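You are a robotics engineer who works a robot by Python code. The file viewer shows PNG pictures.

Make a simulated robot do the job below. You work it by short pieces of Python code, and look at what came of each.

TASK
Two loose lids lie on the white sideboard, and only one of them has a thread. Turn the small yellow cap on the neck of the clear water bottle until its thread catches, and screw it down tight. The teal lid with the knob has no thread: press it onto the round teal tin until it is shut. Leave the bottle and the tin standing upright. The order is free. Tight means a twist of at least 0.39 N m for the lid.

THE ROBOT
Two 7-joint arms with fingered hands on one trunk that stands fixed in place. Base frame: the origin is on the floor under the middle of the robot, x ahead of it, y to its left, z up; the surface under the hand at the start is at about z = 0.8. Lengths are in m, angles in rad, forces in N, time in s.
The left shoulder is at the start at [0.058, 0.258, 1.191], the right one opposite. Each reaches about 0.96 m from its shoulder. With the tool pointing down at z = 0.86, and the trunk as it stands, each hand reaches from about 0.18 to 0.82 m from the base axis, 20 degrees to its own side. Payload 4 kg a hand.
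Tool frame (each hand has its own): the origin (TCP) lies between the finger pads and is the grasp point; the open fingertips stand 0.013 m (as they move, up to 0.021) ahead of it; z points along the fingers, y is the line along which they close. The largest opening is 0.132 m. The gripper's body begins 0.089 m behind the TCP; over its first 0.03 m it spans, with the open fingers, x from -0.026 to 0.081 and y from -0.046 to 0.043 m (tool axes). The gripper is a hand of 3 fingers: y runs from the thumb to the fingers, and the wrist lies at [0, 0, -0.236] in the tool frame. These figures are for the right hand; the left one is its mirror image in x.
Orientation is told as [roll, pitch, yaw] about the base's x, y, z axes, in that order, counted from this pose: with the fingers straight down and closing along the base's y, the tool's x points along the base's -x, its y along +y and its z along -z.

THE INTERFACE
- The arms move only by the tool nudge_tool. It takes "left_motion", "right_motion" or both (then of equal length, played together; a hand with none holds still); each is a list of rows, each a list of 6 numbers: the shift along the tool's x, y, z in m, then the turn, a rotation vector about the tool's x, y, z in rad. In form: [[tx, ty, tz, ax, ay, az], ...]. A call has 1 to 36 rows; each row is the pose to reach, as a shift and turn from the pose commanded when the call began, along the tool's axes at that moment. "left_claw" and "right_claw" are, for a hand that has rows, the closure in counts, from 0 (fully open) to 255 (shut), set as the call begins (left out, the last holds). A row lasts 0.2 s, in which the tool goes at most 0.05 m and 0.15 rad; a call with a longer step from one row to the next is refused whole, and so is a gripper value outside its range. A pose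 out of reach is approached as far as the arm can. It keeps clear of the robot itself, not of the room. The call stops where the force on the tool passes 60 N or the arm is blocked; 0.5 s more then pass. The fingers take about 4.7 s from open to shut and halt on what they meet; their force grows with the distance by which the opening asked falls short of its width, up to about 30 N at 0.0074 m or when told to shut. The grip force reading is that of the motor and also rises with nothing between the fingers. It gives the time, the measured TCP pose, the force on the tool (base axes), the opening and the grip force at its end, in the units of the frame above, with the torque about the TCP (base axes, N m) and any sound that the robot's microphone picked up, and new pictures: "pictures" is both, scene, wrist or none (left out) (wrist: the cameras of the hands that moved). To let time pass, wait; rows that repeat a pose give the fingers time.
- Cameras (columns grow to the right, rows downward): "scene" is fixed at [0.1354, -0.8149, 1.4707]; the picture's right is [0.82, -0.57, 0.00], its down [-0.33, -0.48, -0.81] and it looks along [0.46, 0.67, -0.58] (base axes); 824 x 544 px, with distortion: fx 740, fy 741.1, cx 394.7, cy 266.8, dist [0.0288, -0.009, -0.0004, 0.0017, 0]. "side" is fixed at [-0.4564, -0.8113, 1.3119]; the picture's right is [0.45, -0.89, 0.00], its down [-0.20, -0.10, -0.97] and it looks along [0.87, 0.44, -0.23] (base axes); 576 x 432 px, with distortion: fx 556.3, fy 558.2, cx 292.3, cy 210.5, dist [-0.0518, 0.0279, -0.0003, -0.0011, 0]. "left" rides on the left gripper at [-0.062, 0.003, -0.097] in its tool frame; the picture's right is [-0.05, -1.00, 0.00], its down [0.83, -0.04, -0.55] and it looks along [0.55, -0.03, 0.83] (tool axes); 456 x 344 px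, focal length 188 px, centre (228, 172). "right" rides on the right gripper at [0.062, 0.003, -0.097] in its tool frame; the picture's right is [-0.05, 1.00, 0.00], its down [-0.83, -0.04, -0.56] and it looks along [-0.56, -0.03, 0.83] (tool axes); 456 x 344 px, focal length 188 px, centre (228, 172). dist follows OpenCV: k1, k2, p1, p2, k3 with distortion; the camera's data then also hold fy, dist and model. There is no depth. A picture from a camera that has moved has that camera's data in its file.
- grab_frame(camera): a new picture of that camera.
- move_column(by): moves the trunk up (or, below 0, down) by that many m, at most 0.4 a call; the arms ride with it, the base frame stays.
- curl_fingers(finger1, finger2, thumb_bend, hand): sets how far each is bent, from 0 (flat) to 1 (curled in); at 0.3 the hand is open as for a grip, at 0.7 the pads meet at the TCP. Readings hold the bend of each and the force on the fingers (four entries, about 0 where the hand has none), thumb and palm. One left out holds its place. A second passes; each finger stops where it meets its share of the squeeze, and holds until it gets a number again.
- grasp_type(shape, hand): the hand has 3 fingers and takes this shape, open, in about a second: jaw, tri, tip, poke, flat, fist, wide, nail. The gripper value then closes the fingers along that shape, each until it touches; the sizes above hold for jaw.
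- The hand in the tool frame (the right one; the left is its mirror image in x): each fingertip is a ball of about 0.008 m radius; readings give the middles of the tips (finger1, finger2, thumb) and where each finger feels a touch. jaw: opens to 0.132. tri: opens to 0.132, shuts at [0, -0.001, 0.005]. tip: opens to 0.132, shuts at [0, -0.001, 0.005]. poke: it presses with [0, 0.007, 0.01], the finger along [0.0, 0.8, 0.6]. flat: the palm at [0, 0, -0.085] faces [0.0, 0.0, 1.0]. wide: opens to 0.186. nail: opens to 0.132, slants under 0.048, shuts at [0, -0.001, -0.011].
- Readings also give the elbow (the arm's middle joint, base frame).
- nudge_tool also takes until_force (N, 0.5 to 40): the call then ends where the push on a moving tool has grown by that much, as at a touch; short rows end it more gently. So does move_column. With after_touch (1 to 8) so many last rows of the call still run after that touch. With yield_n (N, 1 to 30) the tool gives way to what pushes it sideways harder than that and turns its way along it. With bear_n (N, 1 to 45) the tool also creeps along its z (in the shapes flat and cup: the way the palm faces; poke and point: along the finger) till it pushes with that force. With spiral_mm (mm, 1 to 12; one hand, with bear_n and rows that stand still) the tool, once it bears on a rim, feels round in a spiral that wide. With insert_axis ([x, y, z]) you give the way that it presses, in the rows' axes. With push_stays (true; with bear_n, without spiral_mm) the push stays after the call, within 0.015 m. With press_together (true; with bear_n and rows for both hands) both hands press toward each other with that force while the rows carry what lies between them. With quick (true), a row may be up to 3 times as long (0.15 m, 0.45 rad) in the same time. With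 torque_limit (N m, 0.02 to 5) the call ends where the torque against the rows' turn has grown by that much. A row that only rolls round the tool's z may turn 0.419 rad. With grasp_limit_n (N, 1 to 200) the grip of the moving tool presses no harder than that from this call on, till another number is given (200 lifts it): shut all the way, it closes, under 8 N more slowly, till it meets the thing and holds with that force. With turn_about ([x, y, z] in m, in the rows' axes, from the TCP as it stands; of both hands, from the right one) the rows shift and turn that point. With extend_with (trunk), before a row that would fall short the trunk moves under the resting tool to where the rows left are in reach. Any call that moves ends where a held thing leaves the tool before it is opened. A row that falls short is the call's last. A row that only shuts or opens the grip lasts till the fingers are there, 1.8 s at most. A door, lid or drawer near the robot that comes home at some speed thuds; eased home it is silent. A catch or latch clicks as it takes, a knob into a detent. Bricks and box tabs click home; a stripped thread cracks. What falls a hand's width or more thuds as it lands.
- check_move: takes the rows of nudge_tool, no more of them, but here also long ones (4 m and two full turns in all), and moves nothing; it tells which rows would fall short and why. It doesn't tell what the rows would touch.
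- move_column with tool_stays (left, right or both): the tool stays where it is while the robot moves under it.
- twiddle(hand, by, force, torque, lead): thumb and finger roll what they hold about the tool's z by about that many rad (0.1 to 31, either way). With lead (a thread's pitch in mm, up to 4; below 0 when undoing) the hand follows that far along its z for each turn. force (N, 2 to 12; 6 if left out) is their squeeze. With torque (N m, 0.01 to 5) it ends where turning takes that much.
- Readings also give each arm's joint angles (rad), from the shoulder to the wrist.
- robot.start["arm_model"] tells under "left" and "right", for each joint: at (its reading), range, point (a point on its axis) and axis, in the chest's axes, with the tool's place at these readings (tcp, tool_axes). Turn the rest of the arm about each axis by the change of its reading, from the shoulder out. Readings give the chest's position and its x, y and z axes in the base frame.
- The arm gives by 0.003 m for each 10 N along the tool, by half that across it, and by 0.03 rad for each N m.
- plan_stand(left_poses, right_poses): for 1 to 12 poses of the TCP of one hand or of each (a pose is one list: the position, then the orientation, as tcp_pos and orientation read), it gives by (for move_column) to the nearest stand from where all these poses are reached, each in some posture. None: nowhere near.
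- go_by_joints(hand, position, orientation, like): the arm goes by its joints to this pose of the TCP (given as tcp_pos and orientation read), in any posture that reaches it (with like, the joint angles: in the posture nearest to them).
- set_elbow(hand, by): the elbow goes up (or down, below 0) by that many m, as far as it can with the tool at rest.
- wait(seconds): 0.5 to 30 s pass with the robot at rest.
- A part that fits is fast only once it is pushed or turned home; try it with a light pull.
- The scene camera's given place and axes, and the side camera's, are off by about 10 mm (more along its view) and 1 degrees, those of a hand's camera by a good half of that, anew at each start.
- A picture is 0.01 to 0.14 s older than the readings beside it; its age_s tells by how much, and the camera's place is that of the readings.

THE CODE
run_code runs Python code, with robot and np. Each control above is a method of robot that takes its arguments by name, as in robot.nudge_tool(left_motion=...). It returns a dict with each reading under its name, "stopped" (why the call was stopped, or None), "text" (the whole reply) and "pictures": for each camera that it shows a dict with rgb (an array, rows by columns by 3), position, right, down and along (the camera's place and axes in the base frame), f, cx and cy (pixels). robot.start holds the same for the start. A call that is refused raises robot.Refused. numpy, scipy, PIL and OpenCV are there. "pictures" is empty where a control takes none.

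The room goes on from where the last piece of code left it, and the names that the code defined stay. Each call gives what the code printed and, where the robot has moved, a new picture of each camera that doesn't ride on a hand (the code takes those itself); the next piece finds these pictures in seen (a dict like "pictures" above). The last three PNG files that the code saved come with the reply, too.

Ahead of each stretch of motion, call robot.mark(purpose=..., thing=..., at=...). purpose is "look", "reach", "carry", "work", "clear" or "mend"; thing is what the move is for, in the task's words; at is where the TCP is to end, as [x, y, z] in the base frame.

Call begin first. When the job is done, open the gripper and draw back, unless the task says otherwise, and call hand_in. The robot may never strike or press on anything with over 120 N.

Request:
begin()

```text
The code runs in /workdir/runs/start0.
time: 0.0
left_tcp_pos: [0.5661, -0.0202, 1.1321]
left_orientation: [0.002, 0.003, -0.001]
left_ft_force: [-0.8, -0.8, -0.1]
left_moment: [0.0, -0.02, 0.01]
left_gripper_width: 0.1318
left_grip_force: 0.1
left_shape: jaw
left_bend: [0.3, 0.3, 0.3]
left_finger forces: [0.0, 0.0, 0.0, 0.0, 0.0, 0.0]
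left_fingertips: [[-0.0126, 0.0736, 0.0053], [0.0115, 0.0739, 0.005], [0.0, -0.0751, 0.004]]
left_joint angles: [1.735, 0.18, -1.133, 1.536, 1.573, -2.012, 2.932]
left_elbow: [0.3967, 0.2923, 1.2119]
right_tcp_pos: [0.3393, -0.4196, 1.1348]
right_orientation: [0.0, 0.002, 0.001]
right_ft_force: [-0.1, -0.2, -0.9]
right_moment: [-0.05, -0.01, -0.01]
right_gripper_width: 0.1318
right_grip_force: 0.1
right_shape: jaw
right_bend: [0.3, 0.3, 0.3]
right_finger forces: [0.1, 0.1, 0.0, 0.0, 0.0, 0.0]
right_fingertips: [[0.0119, 0.0743, 0.0053], [-0.0122, 0.0733, 0.0052], [-0.0003, -0.0751, 0.0041]]
right_joint angles: [0.613, 2.438, -0.415, 2.119, -0.812, 1.367, 1.648]
right_elbow: [-0.0312, -0.4873, 1.4301]
trunk travel left (down, up): [-0.224, 0.237]
chest position: [0.0229, -0.0026, 1.1959]
chest axes: [[0.989, 0.0, -0.1478], [0.0002, 1.0, 0.0016], [0.1478, -0.0017, 0.989]]
at 0 s; pictures: scene, side
```

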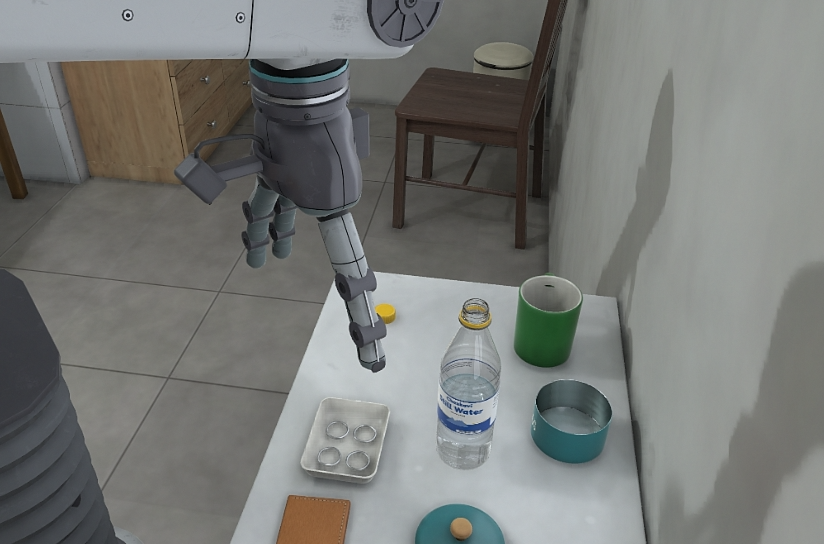

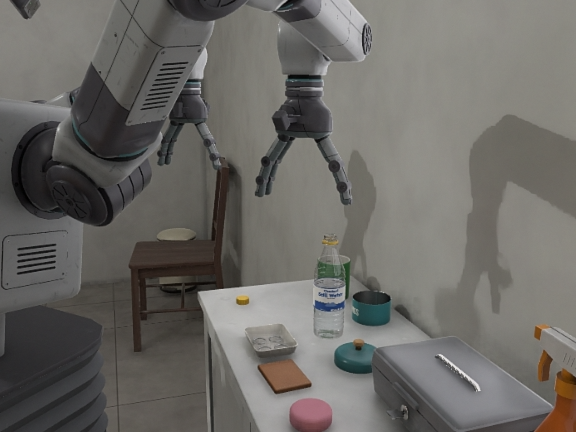

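```python
import cv2, json
from PIL import Image
print(robot.start.keys())
print(robot.start['arm_model'])
P={}
for c in ['scene','side','left','right']:
    r=robot.grab_frame(camera=c)
    P[c]=r['pictures'][c]
    print(c,{k:v for k,v in P[c].items() if k!='rgb'})
def sv(im,name,s=2):
    Image.fromarray(cv2.resize(np.asarray(im).astype(np.uint8),None,fx=s,fy=s,interpolation=cv2.INTER_CUBIC)).save(name)
sv(P['left']['rgb'],'l.png');sv(P['right']['rgb'],'r.png');sv(P['side']['rgb'],'side.png')
```

```text
dict_keys(['stopped', 'text', 'time', 'left_tcp_pos', 'left_orientation', 'left_ft_force', 'left_moment', 'left_gripper_width', 'left_grip_force', 'left_shape', 'left_bend', 'left_finger forces', 'left_fingertips', 'left_joint angles', 'left_elbow', 'right_tcp_pos', 'right_orientation', 'right_ft_force', 'right_moment', 'right_gripper_width', 'right_grip_force', 'right_shape', 'right_bend', 'right_finger forces', 'right_fingertips', 'right_joint angles', 'right_elbow', 'trunk travel left (down, up)', 'chest position', 'chest axes', 'pictures', 'arm_model'])
{'left': {'at': [1.73486, 0.18047, -1.13254, 1.53659, 1.57324, -2.01202, 2.93163], 'range': [[-1.15192, 2.96706], [-0.40143, 2.56563], [-2.56563, 2.56563], [0.03491, 2.51327], [-2.86234, 2.86234], [-2.00713, 2.00713], [-3.00197, 3.00197]], 'point': [[0.0361, 0.1866, 0.0002], [0.0361, 0.2601, 0.0001], [0.1349, 0.2784, 0.0167], [0.3684, 0.2931, 0.0697], [0.4134, 0.1944, 0.1283], [0.5075, -0.0157, 0.2523], [0.5157, -0.0158, 0.1979]], 'axis': [[-0.0002, -1.0, 0.0016], [-0.1665, 0.0016, 0.986], [-0.9701, -0.1795, -0.1635], [0.2258, -0.419, -0.8795], [-0.1226, 0.8834, -0.4524], [-0.967, -0.2089, -0.146], [-0.1497, 0.0022, 0.9887]], 'slides': [False, False, False, False, False, False, False], 'tcp': [0.5428, -0.0162, 0.0186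], 'tool_axes': [[-0.9887, -0.0005, -0.1497], [-0.0001, 1.0, -0.0022], [0.1497, -0.0022, -0.9887]]}, 'right': {'at': [0.61331, 2.43857, -0.41556, 2.11935, -0.81193, 1.36572, 1.64707], 'range': [[-1.15192, 2.96706], [-0.40143, 2.56563], [-2.56563, 2.56563], [0.03491, 2.51327], [-2.86234, 2.86234], [-2.00713, 2.00713], [-3.00197, 3.00197]], 'point': [[0.036, -0.1827, 0.0008], [0.036, -0.2562, 0.0009], [-0.009, -0.322, 0.0644], [-0.0856, -0.4851, 0.2226], [0.0359, -0.4987, 0.238], [0.2832, -0.415, 0.2232], [0.2914, -0.4152, 0.1688]], 'axis': [[-0.0002, -1.0, 0.0016], [-0.8159, -0.0007, -0.5782], [-0.4412, -0.6455, 0.6235], [-0.0124, 0.6991, 0.7149], [0.9957, 0.074, -0.055], [-0.0749, 0.9971, -0.0138], [0.15, -0.0024, -0.9887]], 'slides': [False, False, False, False, False, False, False], 'tcp': [0.3187, -0.4156, -0.0105], 'tool_axes': [[-0.9887, 0.0001, -0.15], [0.0005, 1.0, -0.0024], [0.15, -0.0024, -0.9887]]}}
scene {'position': array([ 0.1354, -0.8149,  1.4707]), 'right': array([ 0.8198, -0.5726,  0.    ]), 'down': array([-0.3344, -0.4788, -0.8117]), 'along': array([ 0.4648,  0.6655, -0.5841]), 'f': 740.0, 'cx': 394.7, 'cy': 266.8, 'fy': 741.1, 'dist': array([ 0.0288, -0.009 , -0.0004,  0.0017,  0.    ]), 'model': 'radial', 'age_s': 0.033}
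side {'position': array([-0.4564, -0.8113,  1.3119]), 'right': array([ 0.4503, -0.8929,  0.    ]), 'down': array([-0.2009, -0.1013, -0.9744]), 'along': array([ 0.87  ,  0.4387, -0.225 ]), 'f': 556.3, 'cx': 292.3, 'cy': 210.5, 'fy': 558.2, 'dist': array([-0.0518,  0.0279, -0.0003, -0.0011,  0.    ]), 'model': 'radial', 'age_s': 0.023}
left {'position': array([ 0.6274, -0.0172,  1.2286]), 'right': array([ 0.0509, -0.9987, -0.001 ]), 'down': array([-0.8297, -0.0428,  0.5565]), 'along': array([-0.5559, -0.0275, -0.8308]), 'f': 187.7, 'cx': 228.0, 'cy': 172.0, 'age_s': 0.044}
right {'position': array([ 0.278 , -0.4146,  1.2339]), 'right': array([0.0517, 0.9986, 0.0012]), 'down': array([ 0.8312, -0.0437,  0.5542]), 'along': array([ 0.5535, -0.0277, -0.8324]), 'f': 187.7, 'cx': 228.0, 'cy': 172.0, 'age_s': 0.03}
at 0 s; pictures: l.png, r.png, side.png
```

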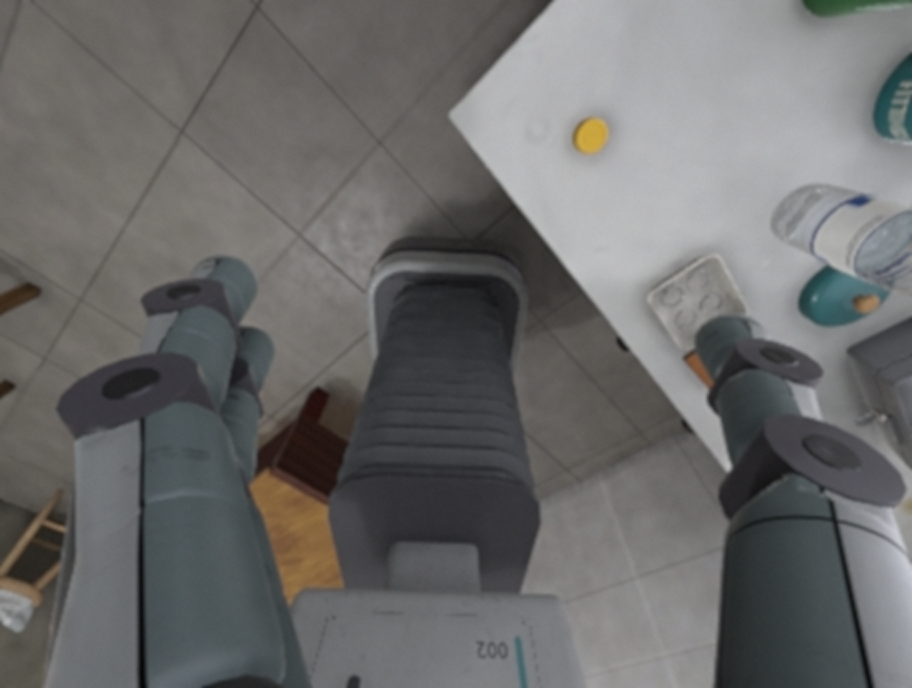

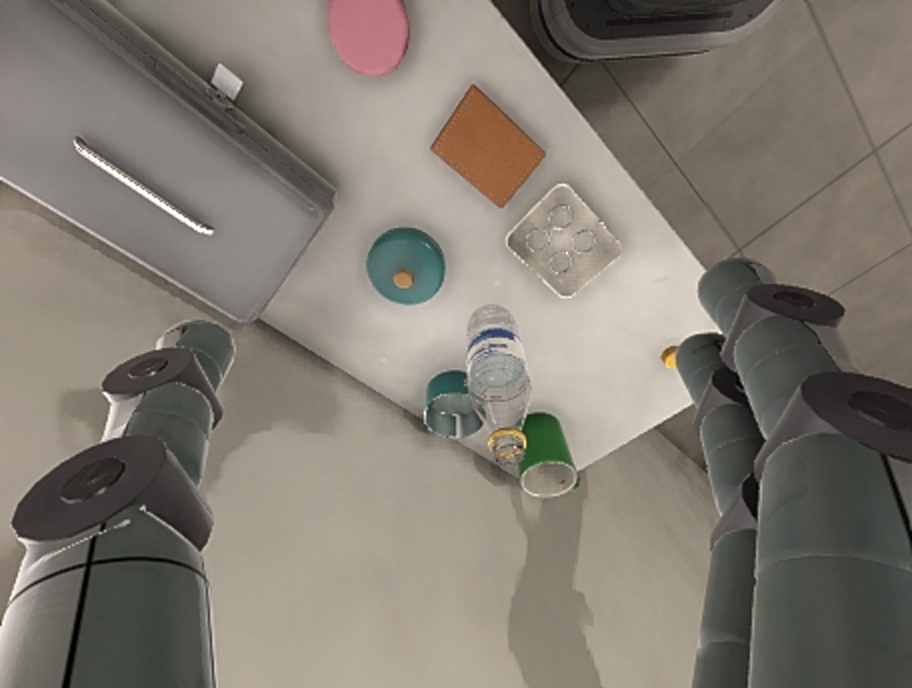

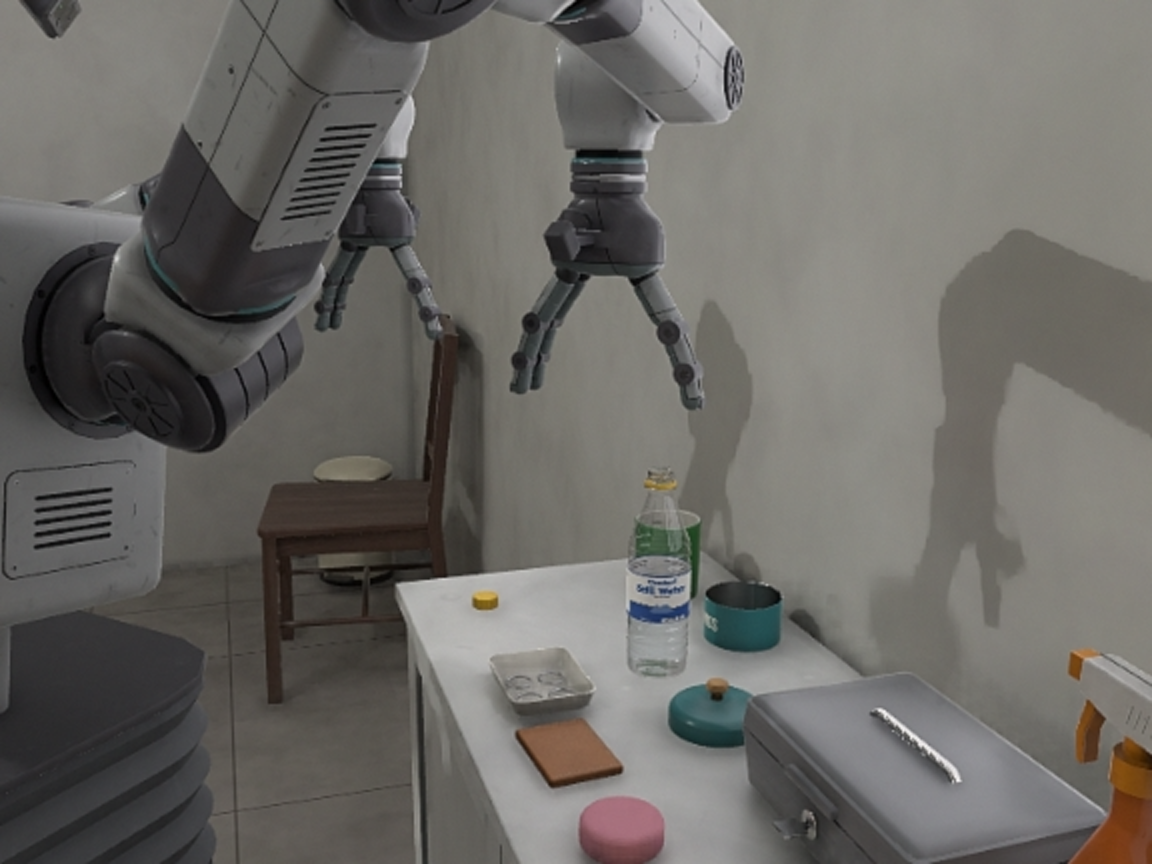

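```python
def K(p): return np.array([[p['f'],0,p['cx']],[0,p.get('fy',p['f']),p['cy']],[0,0,1.]])
def Rm(p):
    R=np.array([p['right'],p['down'],p['along']],float); u,s,v=np.linalg.svd(R); return u@v
def D(p): return np.array(p.get('dist',np.zeros(5)),float)
def ray(p,u,v):
    n=cv2.undistortPoints(np.array([[[u,v]]],float),K(p),D(p))[0,0]
    d=Rm(p).T@np.array([n[0],n[1],1]); return np.array(p['position'],float),d/np.linalg.norm(d)
def onz(p,u,v,z):
    o,d=ray(p,u,v); return o+d*(z-o[2])/d[2]
def proj(p,X):
    X=np.atleast_2d(np.array(X,float)); Xc=(X-np.array(p['position']))@Rm(p).T
    return cv2.projectPoints(Xc,np.zeros(3),np.zeros(3),K(p),D(p))[0][:,0]
def tri(obs):
    A=np.zeros((3,3));b=np.zeros(3);rs=[]
    for p,u,v in obs:
        o,d=ray(p,u,v);M=np.eye(3)-np.outer(d,d);A+=M;b+=M@o;rs.append((o,M))
    X=np.linalg.solve(A,b); return X,[round(float(np.linalg.norm(M@(X-o))),4) for o,M in rs]
def crop(p,x0,y0,x1,y1,s,name=None,grid=10,pts=None):
    im=np.asarray(p['rgb']).astype(np.uint8)[y0:y1,x0:x1]
    im=cv2.resize(im,None,fx=s,fy=s,interpolation=cv2.INTER_CUBIC).copy()
    for x in range((x0//grid+1)*grid,x1,grid):
        X=int((x-x0+.5)*s); cv2.line(im,(X,0),(X,6),(255,0,0),1)
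        if x%(2*grid)==0: cv2.putText(im,str(x),(X-12,18),0,0.4,(255,0,0),1)
    for y in range((y0//grid+1)*grid,y1,grid):
        Y=int((y-y0+.5)*s); cv2.line(im,(0,Y),(6,Y),(255,0,0),1)
        if y%(2*grid)==0: cv2.putText(im,str(y),(8,Y+4),0,0.4,(255,0,0),1)
    if pts is not None:
        for u,v in pts: cv2.circle(im,(int((u-x0+.5)*s),int((v-y0+.5)*s)),1,(255,0,255),-1)
    if name: Image.fromarray(im).save(name)
    return im
crop(P['scene'],360,260,630,544,4,'a.png');crop(P['side'],220,220,410,390,6,'b.png');crop(P['right'],170,100,350,260,6,'c.png')
```

```text
at 0 s; pictures: a.png, b.png, c.png
```

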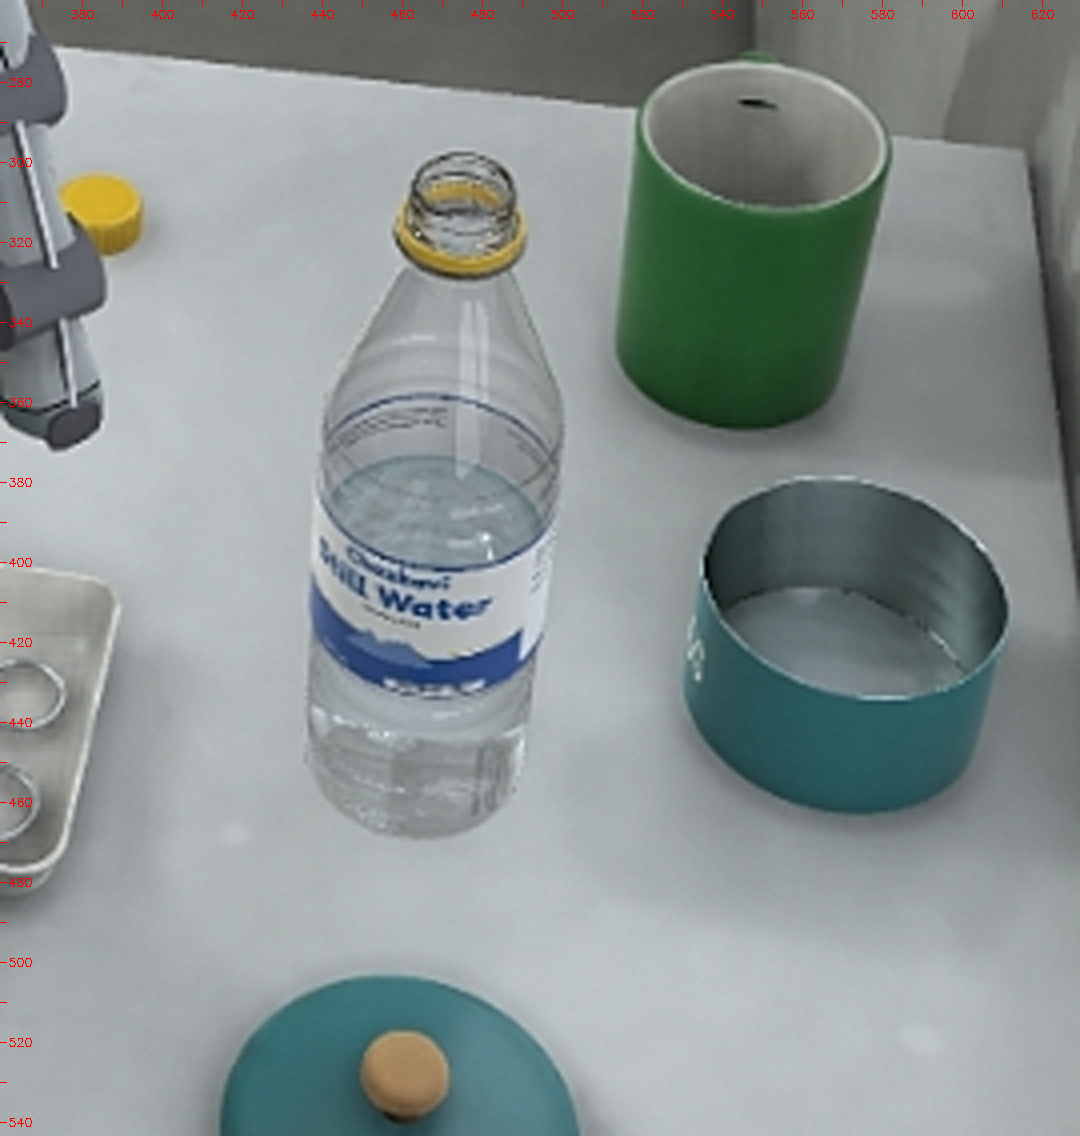

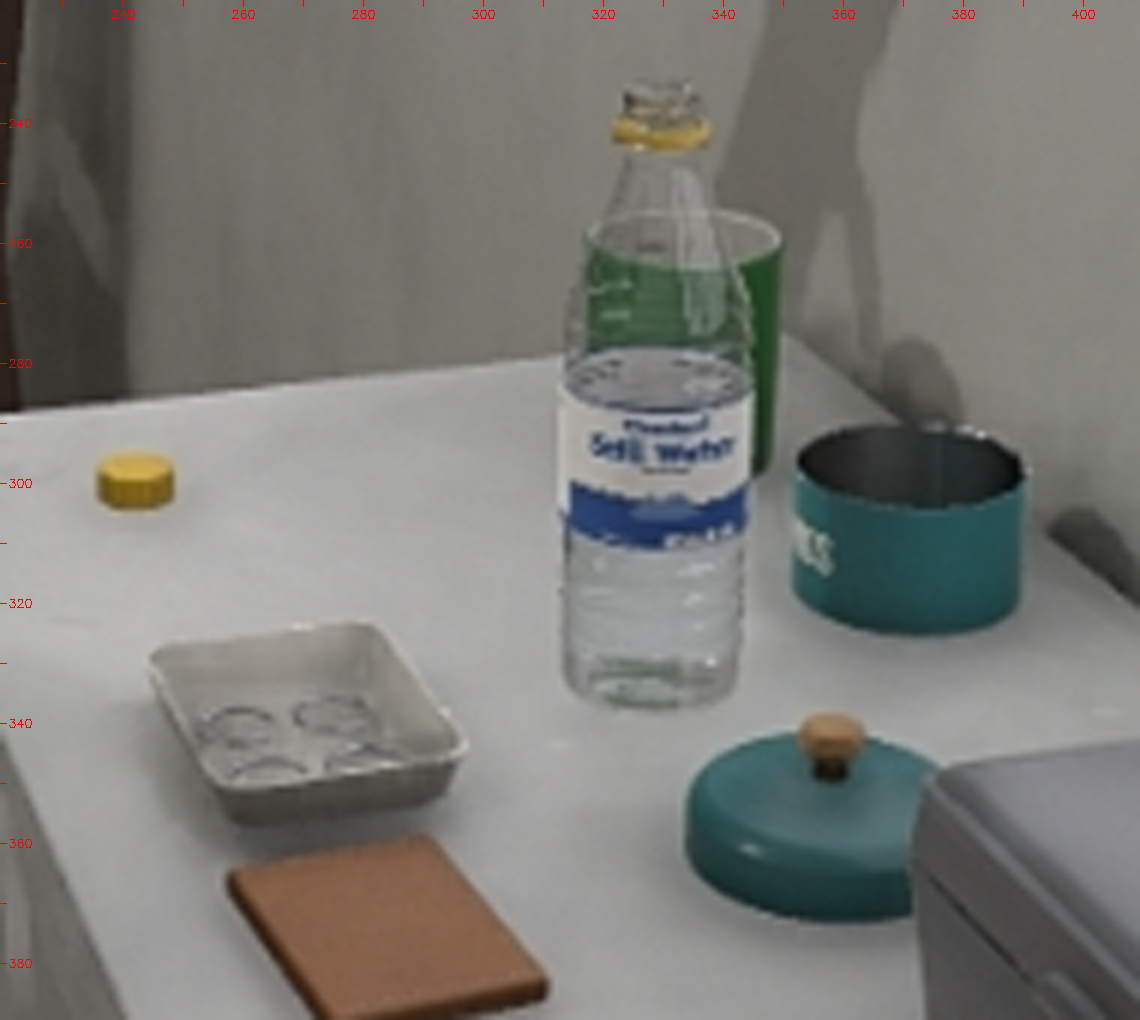

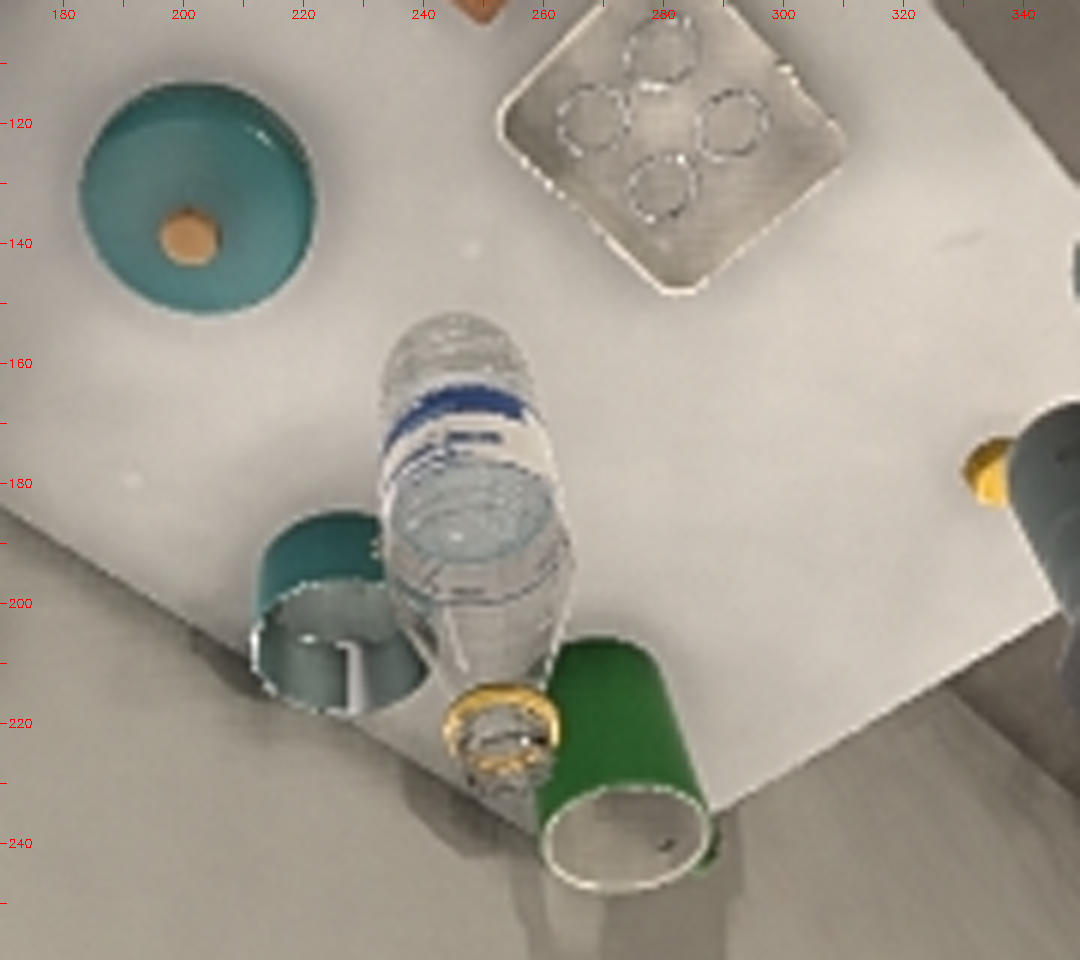

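```python
crop(P['scene'],220,220,420,544,3,'a.png');crop(P['side'],140,130,370,400,4,'b.png');crop(P['left'],210,0,456,200,4,'c.png')
```

```text
at 0 s; pictures: a.png, b.png, c.png
```

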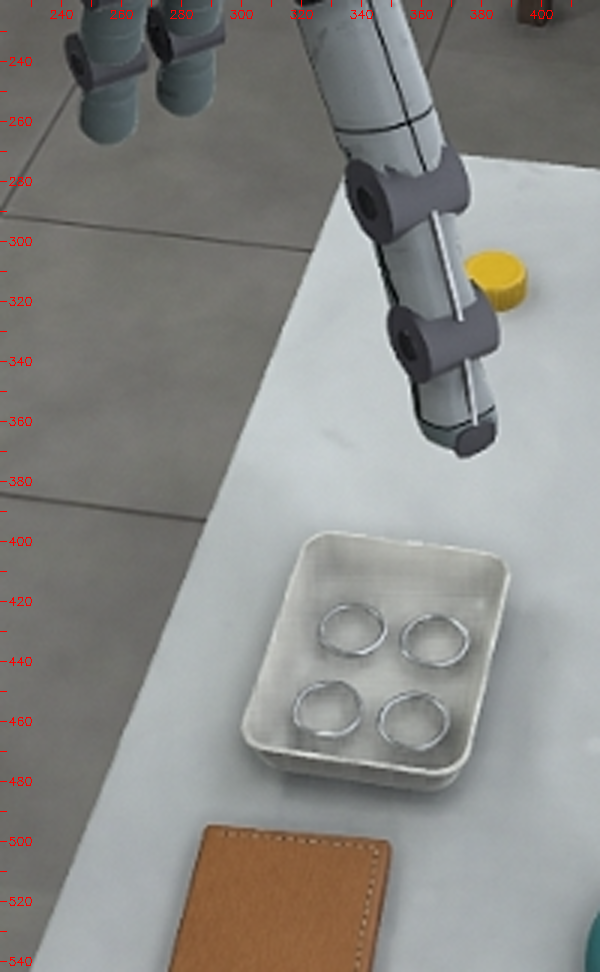

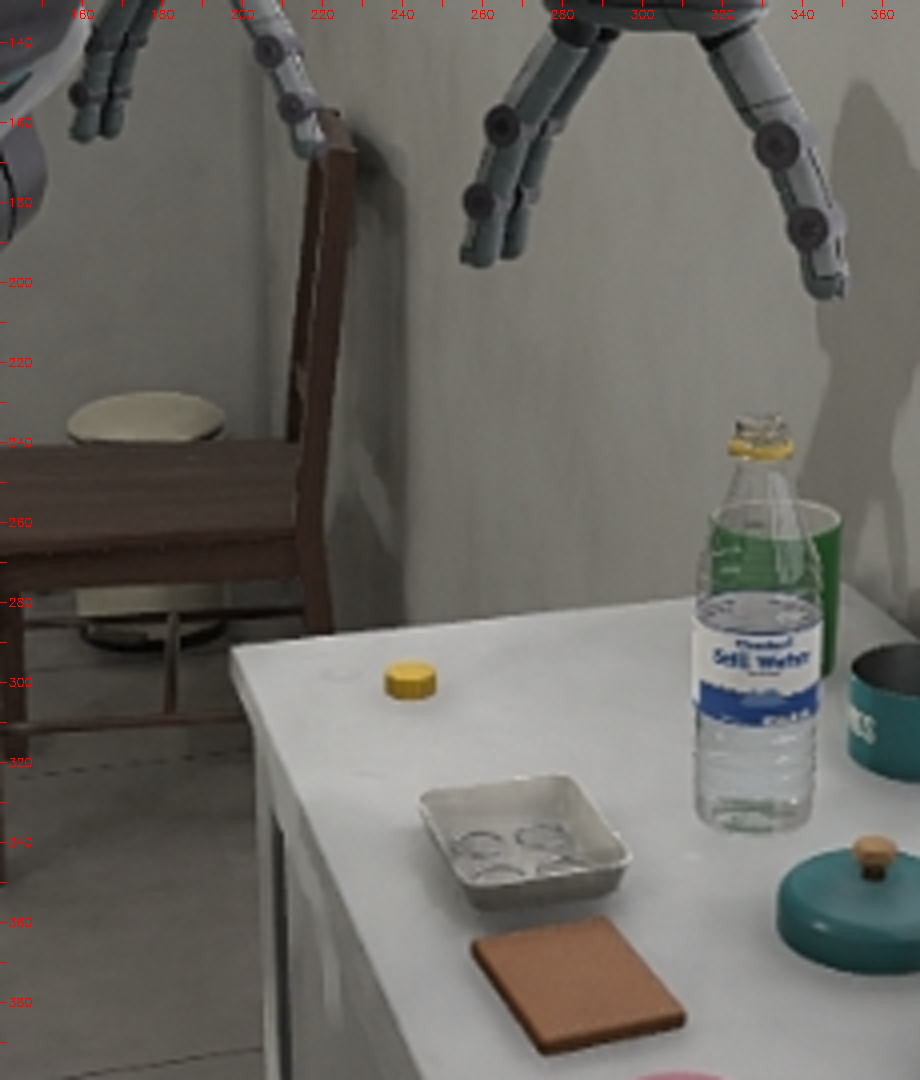

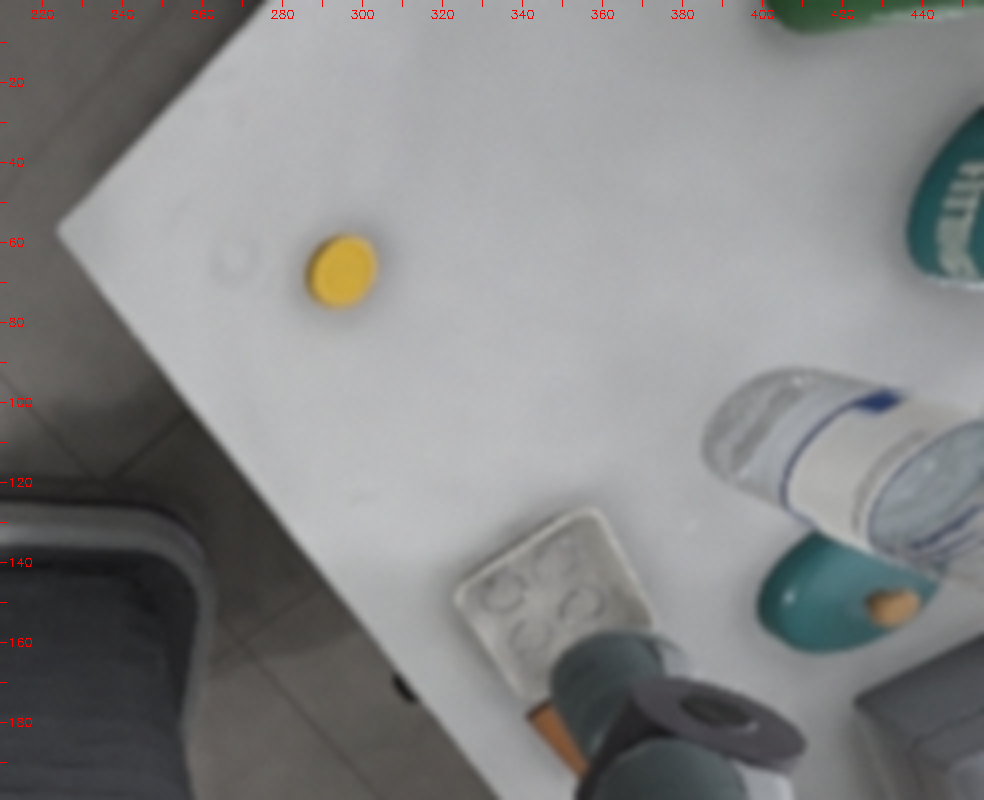

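```python
crop(P['right'],100,0,330,180,4,'a.png');crop(P['side'],240,310,420,432,6,'b.png');crop(P['scene'],270,385,410,544,6,'c.png')
```

```text
at 0 s; pictures: a.png, b.png, c.png
```

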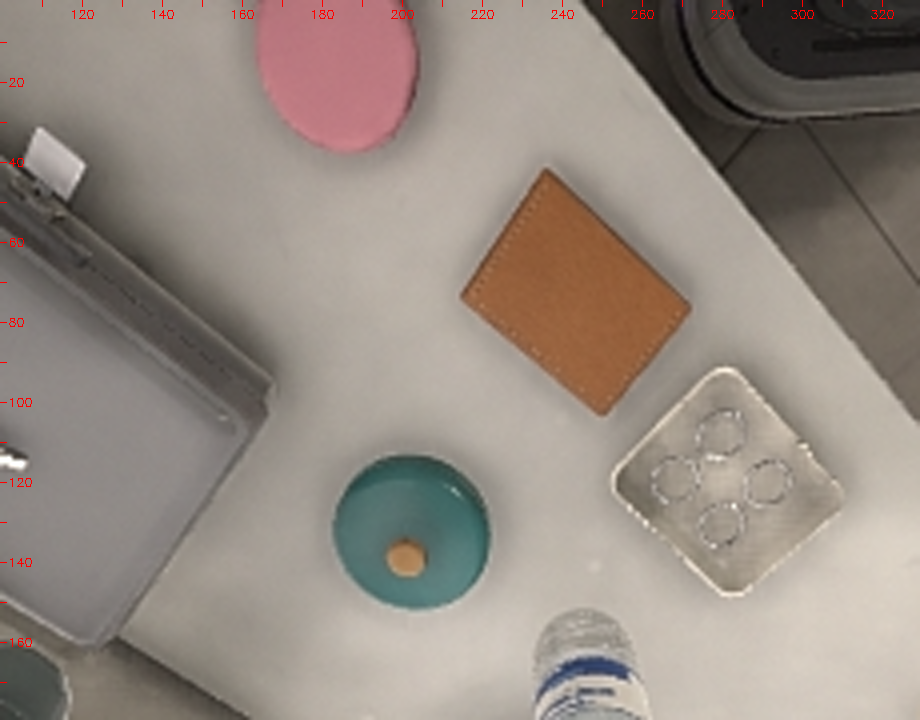

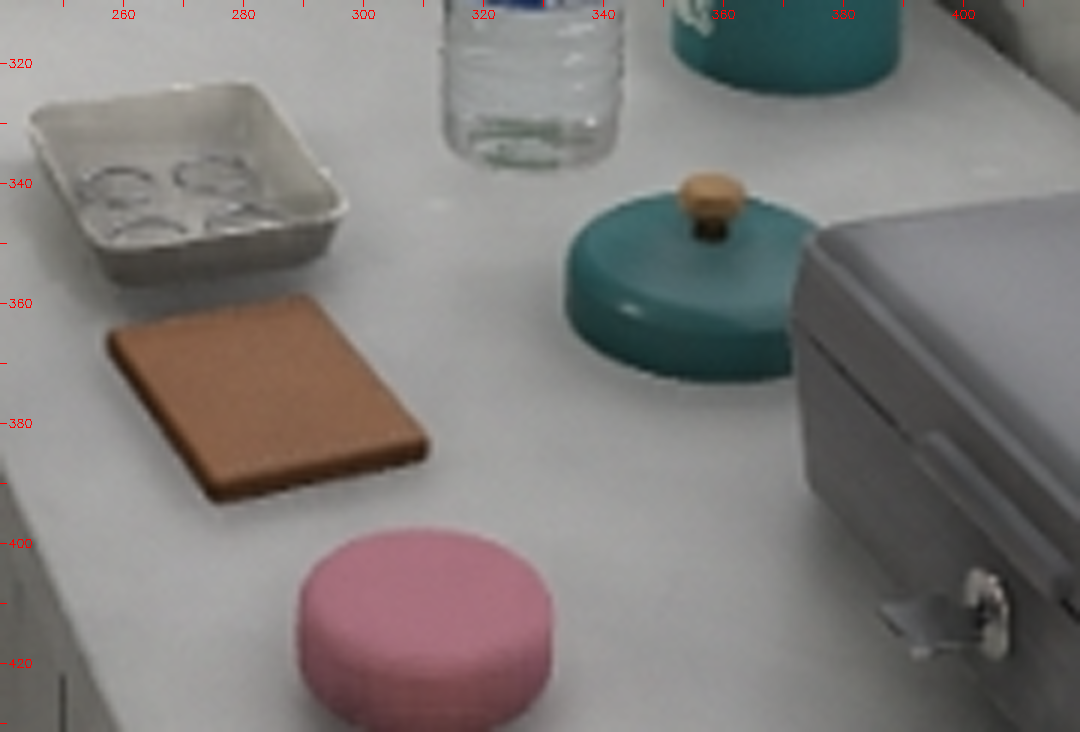

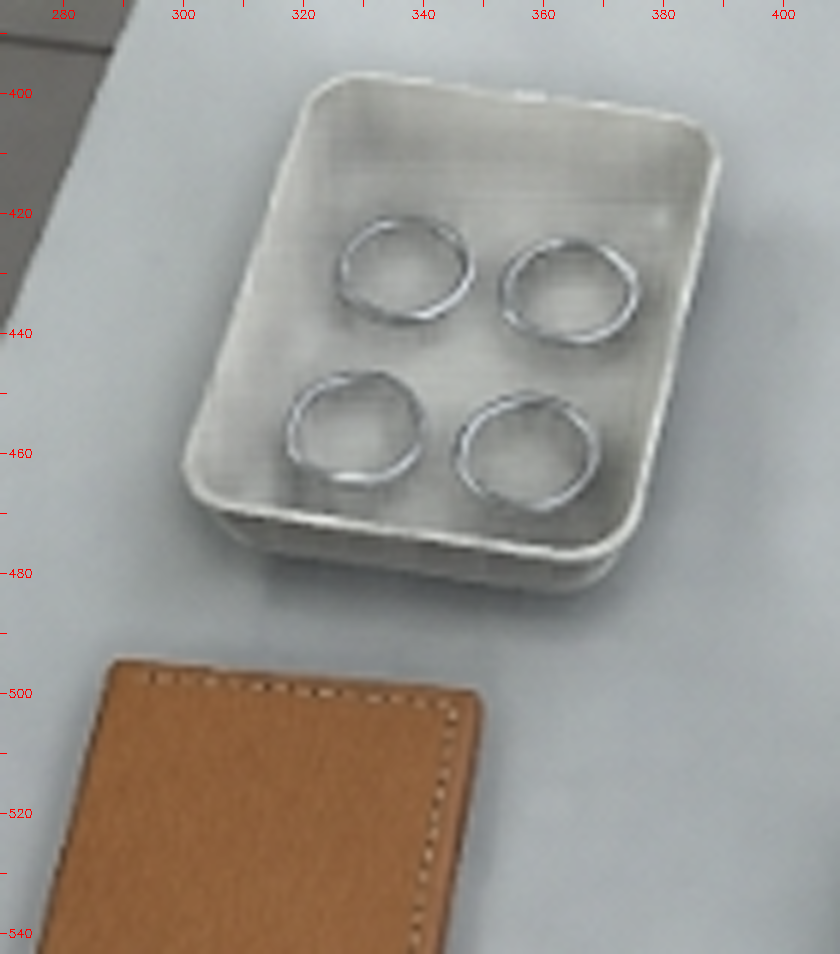

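```python
from scipy.spatial.transform import Rotation as Ro
from scipy.optimize import least_squares
np.set_printoptions(precision=4,suppress=True,linewidth=160)
R0=np.diag([-1.,1,-1])
def o2R(o): return Ro.from_euler('xyz',o).as_matrix()@R0
def R2o(R): return Ro.from_matrix(R@R0.T).as_euler('xyz')
def pose(r,h): return np.array(r[h+'_tcp_pos'],float),o2R(r[h+'_orientation'])
def tips(r,h):
    p,R=pose(r,h); return p+np.array(r[h+'_fingertips'])@R.T
S=robot.start
V={'sc0':('scene',P['scene']),'si0':('side',P['side']),'l0':('left',P['left']),'r0':('right',P['right'])}
OB={
'cap':{'sc0':(384.6,310.2),'si0':(242,297.5),'l0':(295.5,67.3)},
'ring':{'sc0':(474.8,315.8),'si0':(329.8,241.3),'r0':(253,221)},
'mouth':{'sc0':(475.3,306),'si0':(330.2,234.8)},
'knob':{'sc0':(460.7,527.5),'si0':(358.2,342),'r0':(201,138.9),'l0':(432.7,151.2)},
'tin':{'sc0':(573,406.3),'si0':(371.4,297.2),'r0':(226.7,207.2)},
'mug':{'sc0':(550.4,293.3),'si0':(333.3,259.3),'r0':(273.8,239.2)},
'w1':{'sc0':(288,494.3),'si0':(257.5,364.7),'r0':(272.3,77),'l0':(341.5,178)},
'w2':{'sc0':(350,499.7),'si0':(291,358.3),'r0':(250,104)},
'w3':{'si0':(311.3,382.7),'r0':(214.3,74.3)},
'w4':{'si0':(275.3,390.3),'r0':(236,42.3)},
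'k1':{'sc0':(337,429.3),'si0':(259,340.7),'r0':(291.3,120),'l0':(335.3,147.7)},
'k2':{'sc0':(364.5,433),'si0':(275.3,338.8),'r0':(280,130.7)},
'k3':{'sc0':(328.8,455.7),'r0':(279.7,107.8),'l0':(342.5,159)},
'k4':{'sc0':(357.3,459.7),'r0':(268.3,119.3),'l0':(354.7,150.3)},
'c1':{'si0':(197,291.2),'l0':(223.3,57)},
'c2':{'sc0':(615.6,297),'si0':(350,275)},
'spot':{'sc0':(418,467.5),'si0':(312.7,343.5),'r0':(248,140.8),'l0':(382,130.5)},
'spot2':{'sc0':(589.5,519),'si0':(403.8,338),'r0':(191.5,179.5)},
}
KN=[]
tr=tips(S,'right');tl=tips(S,'left')
for v in ['sc0','si0','r0']: print(v,proj(V[v][1],tr))
for v in ['si0','l0']: print(v,proj(V[v][1],tl))
KN+=[('sc0',tr[0],(255.5,258.3),1.5),('sc0',tr[1],(281.2,249),1.5),('sc0',tr[2],(371,359.5),2.5),
('si0',tr[0],(260,191.5),1),('si0',tr[1],(267,189.8),1),('si0',tr[2],(345.3,199.3),1),('si0',tl[0],(167.3,161),1),('si0',tl[1],(161,161.8),1),('si0',tl[2],(216.3,165.3),1)]
CI={'scene':0,'side':1,'left':2,'right':3}
def corr(p,c):
    R=Rm(p); q=dict(p); q['position']=np.array(p['position'])+R.T@c[:3]
    R2=Ro.from_rotvec(c[3:]).as_matrix()@R; q['right'],q['down'],q['along']=R2; return q
def BA(verbose=True):
    global CC,X
    names=list(OB)
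    x0=np.r_[np.zeros(24),np.concatenate([tri([(V[v][1],*uv) for v,uv in OB[n].items()])[0] for n in names])]
    def f(x,det=False):
        c=x[:24].reshape(4,6);Xs=x[24:].reshape(-1,3)
        C={v:corr(p,c[CI[k]]) for v,(k,p) in V.items()}
        r=[]
        for n,Xn in zip(names,Xs):
            e={v:(proj(C[v],Xn)[0]-uv) for v,uv in OB[n].items()}
            if det: print(n,Xn,{v:tuple(np.round(a,1).tolist()) for v,a in e.items()})
            r+=[a/0.5 for a in e.values()]
        for v,Xk,uv,s in KN:
            e=proj(C[v],Xk)[0]-uv; r.append(e/s)
            if det: print('known',v,e.round(1))
        sg=np.array([[.008,.008,.015,.012,.012,.012]]*2+[[.004,.004,.006,.007,.007,.007]]*2)
        r.append((c/sg).ravel())
        d=dict(zip(names,Xs))
        zs=np.array([d[n][2] for n in ['c1','c2','spot','spot2']]); r.append((zs-zs.mean())/0.001)
        if ZT is not None: r.append([(zs.mean()-ZT)/0.001])
        zs=np.array([d[n][2] for n in ['w1','w2','w3','w4']]); r.append((zs-zs.mean())/0.001)
        r.append((d['ring'][:2]-d['mouth'][:2])/0.0005)
        return np.concatenate(r)
    s=least_squares(f,x0,loss='soft_l1',x_scale=0.01)
    if verbose: f(s.x,True)
    CC=s.x[:24].reshape(4,6);X=dict(zip(names,s.x[24:].reshape(-1,3)))
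    print(CC)
ZT=None
BA()
def cam(k,p): return corr(p,CC[CI[k]])
```

```text
sc0 [[257.3333 251.8688]
 [284.3018 242.8768]
 [371.5099 346.3181]]
si0 [[254.3904 194.2765]
 [262.0907 191.8046]
 [340.5817 200.6199]]
r0 [[347.7538 138.7587]
 [335.4545 172.335 ]
 [109.8932 168.2633]]
si0 [[163.7858 161.9072]
 [156.9971 163.0396]
 [212.4026 166.2879]]
l0 [[103.1657 139.0101]
 [114.1032 173.4207]
 [345.3653 169.278 ]]
cap [ 0.5936 -0.1397  0.8127] {'sc0': (0.1, -0.1), 'si0': (0.2, 0.2), 'l0': (-0.1, 0.1)}
ring [ 0.5337 -0.3872  0.9998] {'sc0': (-0.1, 0.1), 'si0': (0.1, -0.3), 'r0': (0.1, -0.2)}
mouth [ 0.5336 -0.3872  1.0125] {'sc0': (0.2, -0.0), 'si0': (-0.2, 0.1)}
knob [ 0.446  -0.4857  0.8403] {'sc0': (-0.1, -0.1), 'si0': (0.2, 0.1), 'r0': (-0.0, -0.1), 'l0': (0.1, -0.1)}
tin [ 0.6462 -0.4414  0.8499] {'sc0': (-0.1, -0.0), 'si0': (-0.0, 0.2), 'r0': (-0.2, 0.2)}
mug [ 0.7278 -0.3156  0.8956] {'sc0': (-0.0, -0.1), 'si0': (0.2, 0.1), 'r0': (0.0, -0.1)}
w1 [ 0.336  -0.3325  0.8087] {'sc0': (0.7, -0.1), 'si0': (-0.2, 0.2), 'r0': (-0.0, -0.2), 'l0': (-0.3, 0.8)}
w2 [ 0.3861 -0.376   0.8087] {'sc0': (-0.1, -0.0), 'si0': (0.1, 0.2), 'r0': (0.0, 0.1)}
w3 [ 0.3252 -0.4464  0.8085] {'si0': (0.2, -0.0), 'r0': (0.2, -0.1)}
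w4 [ 0.2758 -0.4026  0.8083] {'si0': (-0.0, -0.1), 'r0': (-0.1, -0.0)}
k1 [ 0.4267 -0.283   0.8064] {'sc0': (-0.1, 0.1), 'si0': (-0.0, -0.1), 'r0': (-0.1, 0.2), 'l0': (-0.1, -0.0)}
k2 [ 0.4507 -0.3059  0.8055] {'sc0': (0.1, 0.1), 'si0': (-0.5, -0.2), 'r0': (-0.2, 0.0)}
k3 [ 0.3979 -0.3122  0.8082] {'sc0': (-0.3, 0.0), 'r0': (-0.1, 0.2), 'l0': (0.1, -0.3)}
k4 [ 0.4222 -0.3342  0.8062] {'sc0': (-0.1, 0.1), 'r0': (0.1, 0.1), 'l0': (0.1, -0.0)}
c1 [ 0.6032 -0.0004  0.8009] {'si0': (-0.1, -0.1), 'l0': (0.0, -0.0)}
c2 [ 0.8955 -0.2961  0.8009] {'sc0': (-0.0, 0.0), 'si0': (0.1, -0.2)}
spot [ 0.4744 -0.3792  0.8013] {'sc0': (0.1, 0.2), 'si0': (-0.1, -0.1), 'r0': (0.1, 0.1), 'l0': (-0.1, -0.0)}
spot2 [ 0.5825 -0.5352  0.801 ] {'sc0': (0.0, 0.1), 'si0': (-0.1, -0.1), 'r0': (0.1, 0.0)}
known sc0 [-1.  0.]
known sc0 [0.6 0.1]
known sc0 [-0.7 -3.8]
known si0 [-0.7  1.1]
known si0 [-0.1  0.4]
known si0 [ 0.6 -0.2]
known si0 [ 0.3 -0.1]
known si0 [-0.1  0.2]
known si0 [0.1 0.1]
[[-0.0017 -0.0081  0.0058  0.0047 -0.0046  0.0002]
 [-0.0061  0.0062  0.0027 -0.004   0.0022  0.0044]
 [-0.0062  0.0015  0.0053  0.0047  0.0049  0.0027]
 [-0.0011 -0.0029  0.0115  0.0009  0.0059 -0.0004]]
at 0 s; pictures: none, as the robot has not moved
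```

```python
sc,si,cl,cr=[cam(k,P[k]) for k in ['scene','side','left','right']]
n=(X['c2']-X['c1'])[:2];n/=np.linalg.norm(n);print(n)
for p,uv,z in [(sc,(549,270),0),(sc,(548,230),0),(cr,(328,214),0),(cr,(348,233),0),(sc,(648,543),.801),(sc,(615.6,297),.801),(cr,(170,184),.801),(cr,(130,160),.801)]:
    q=onz(p,*uv,z);print(q,q[:2]@n)
print('box corner',tri([(si,376,347),(cr,158,105)]),tri([(si,455,337),(cr,123,160)]))
def circ(c,r,z,N=48):
    a=np.linspace(0,2*np.pi,N,endpoint=False);return np.c_[c[0]+r*np.cos(a),c[1]+r*np.sin(a),np.full(N,z)]
M=np.vstack([circ(X['cap'],.015,.8135,24),circ(X['cap'],.015,.801,24),circ(X['tin'],.043,.85),circ(X['tin'],.043,.801),circ(X['knob'],.045,.801),circ(X['knob'],.045,.818),circ(X['knob'],.0105,.84,20),
 circ(X['mouth'],.0125,1.0125,24),circ(X['mouth'],.032,.925),circ(X['mouth'],.032,.875)])
crop(sc,360,260,630,544,4,'a.png',pts=proj(sc,M));crop(si,220,220,410,390,6,'b.png',pts=proj(si,M));crop(cr,170,100,350,260,6,'c.png',pts=proj(cr,M));
```

```text
[ 0.7031 -0.7111]
[1.7255 0.5379 0.    ] 0.8306587974375397
[1.8976 0.717  0.    ] 0.8242942822752807
[1.6075 0.4259 0.    ] 0.8273762035506905
[1.889  0.6884 0.    ] 0.8385941859618418
[ 0.6102 -0.5884  0.801 ] 0.8474356530481738
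[ 0.8955 -0.2962  0.801 ] 0.8402405322878225
[ 0.5948 -0.5988  0.801 ] 0.843967354291261
[ 0.5119 -0.6849  0.801 ] 0.8469219716394011
box corner (array([ 0.3609, -0.5461,  0.8815]), [0.0009, 0.0009]) (array([ 0.4719, -0.6543,  0.8748]), [0.0014, 0.0014])
at 0 s; pictures: a.png, b.png, c.png
```

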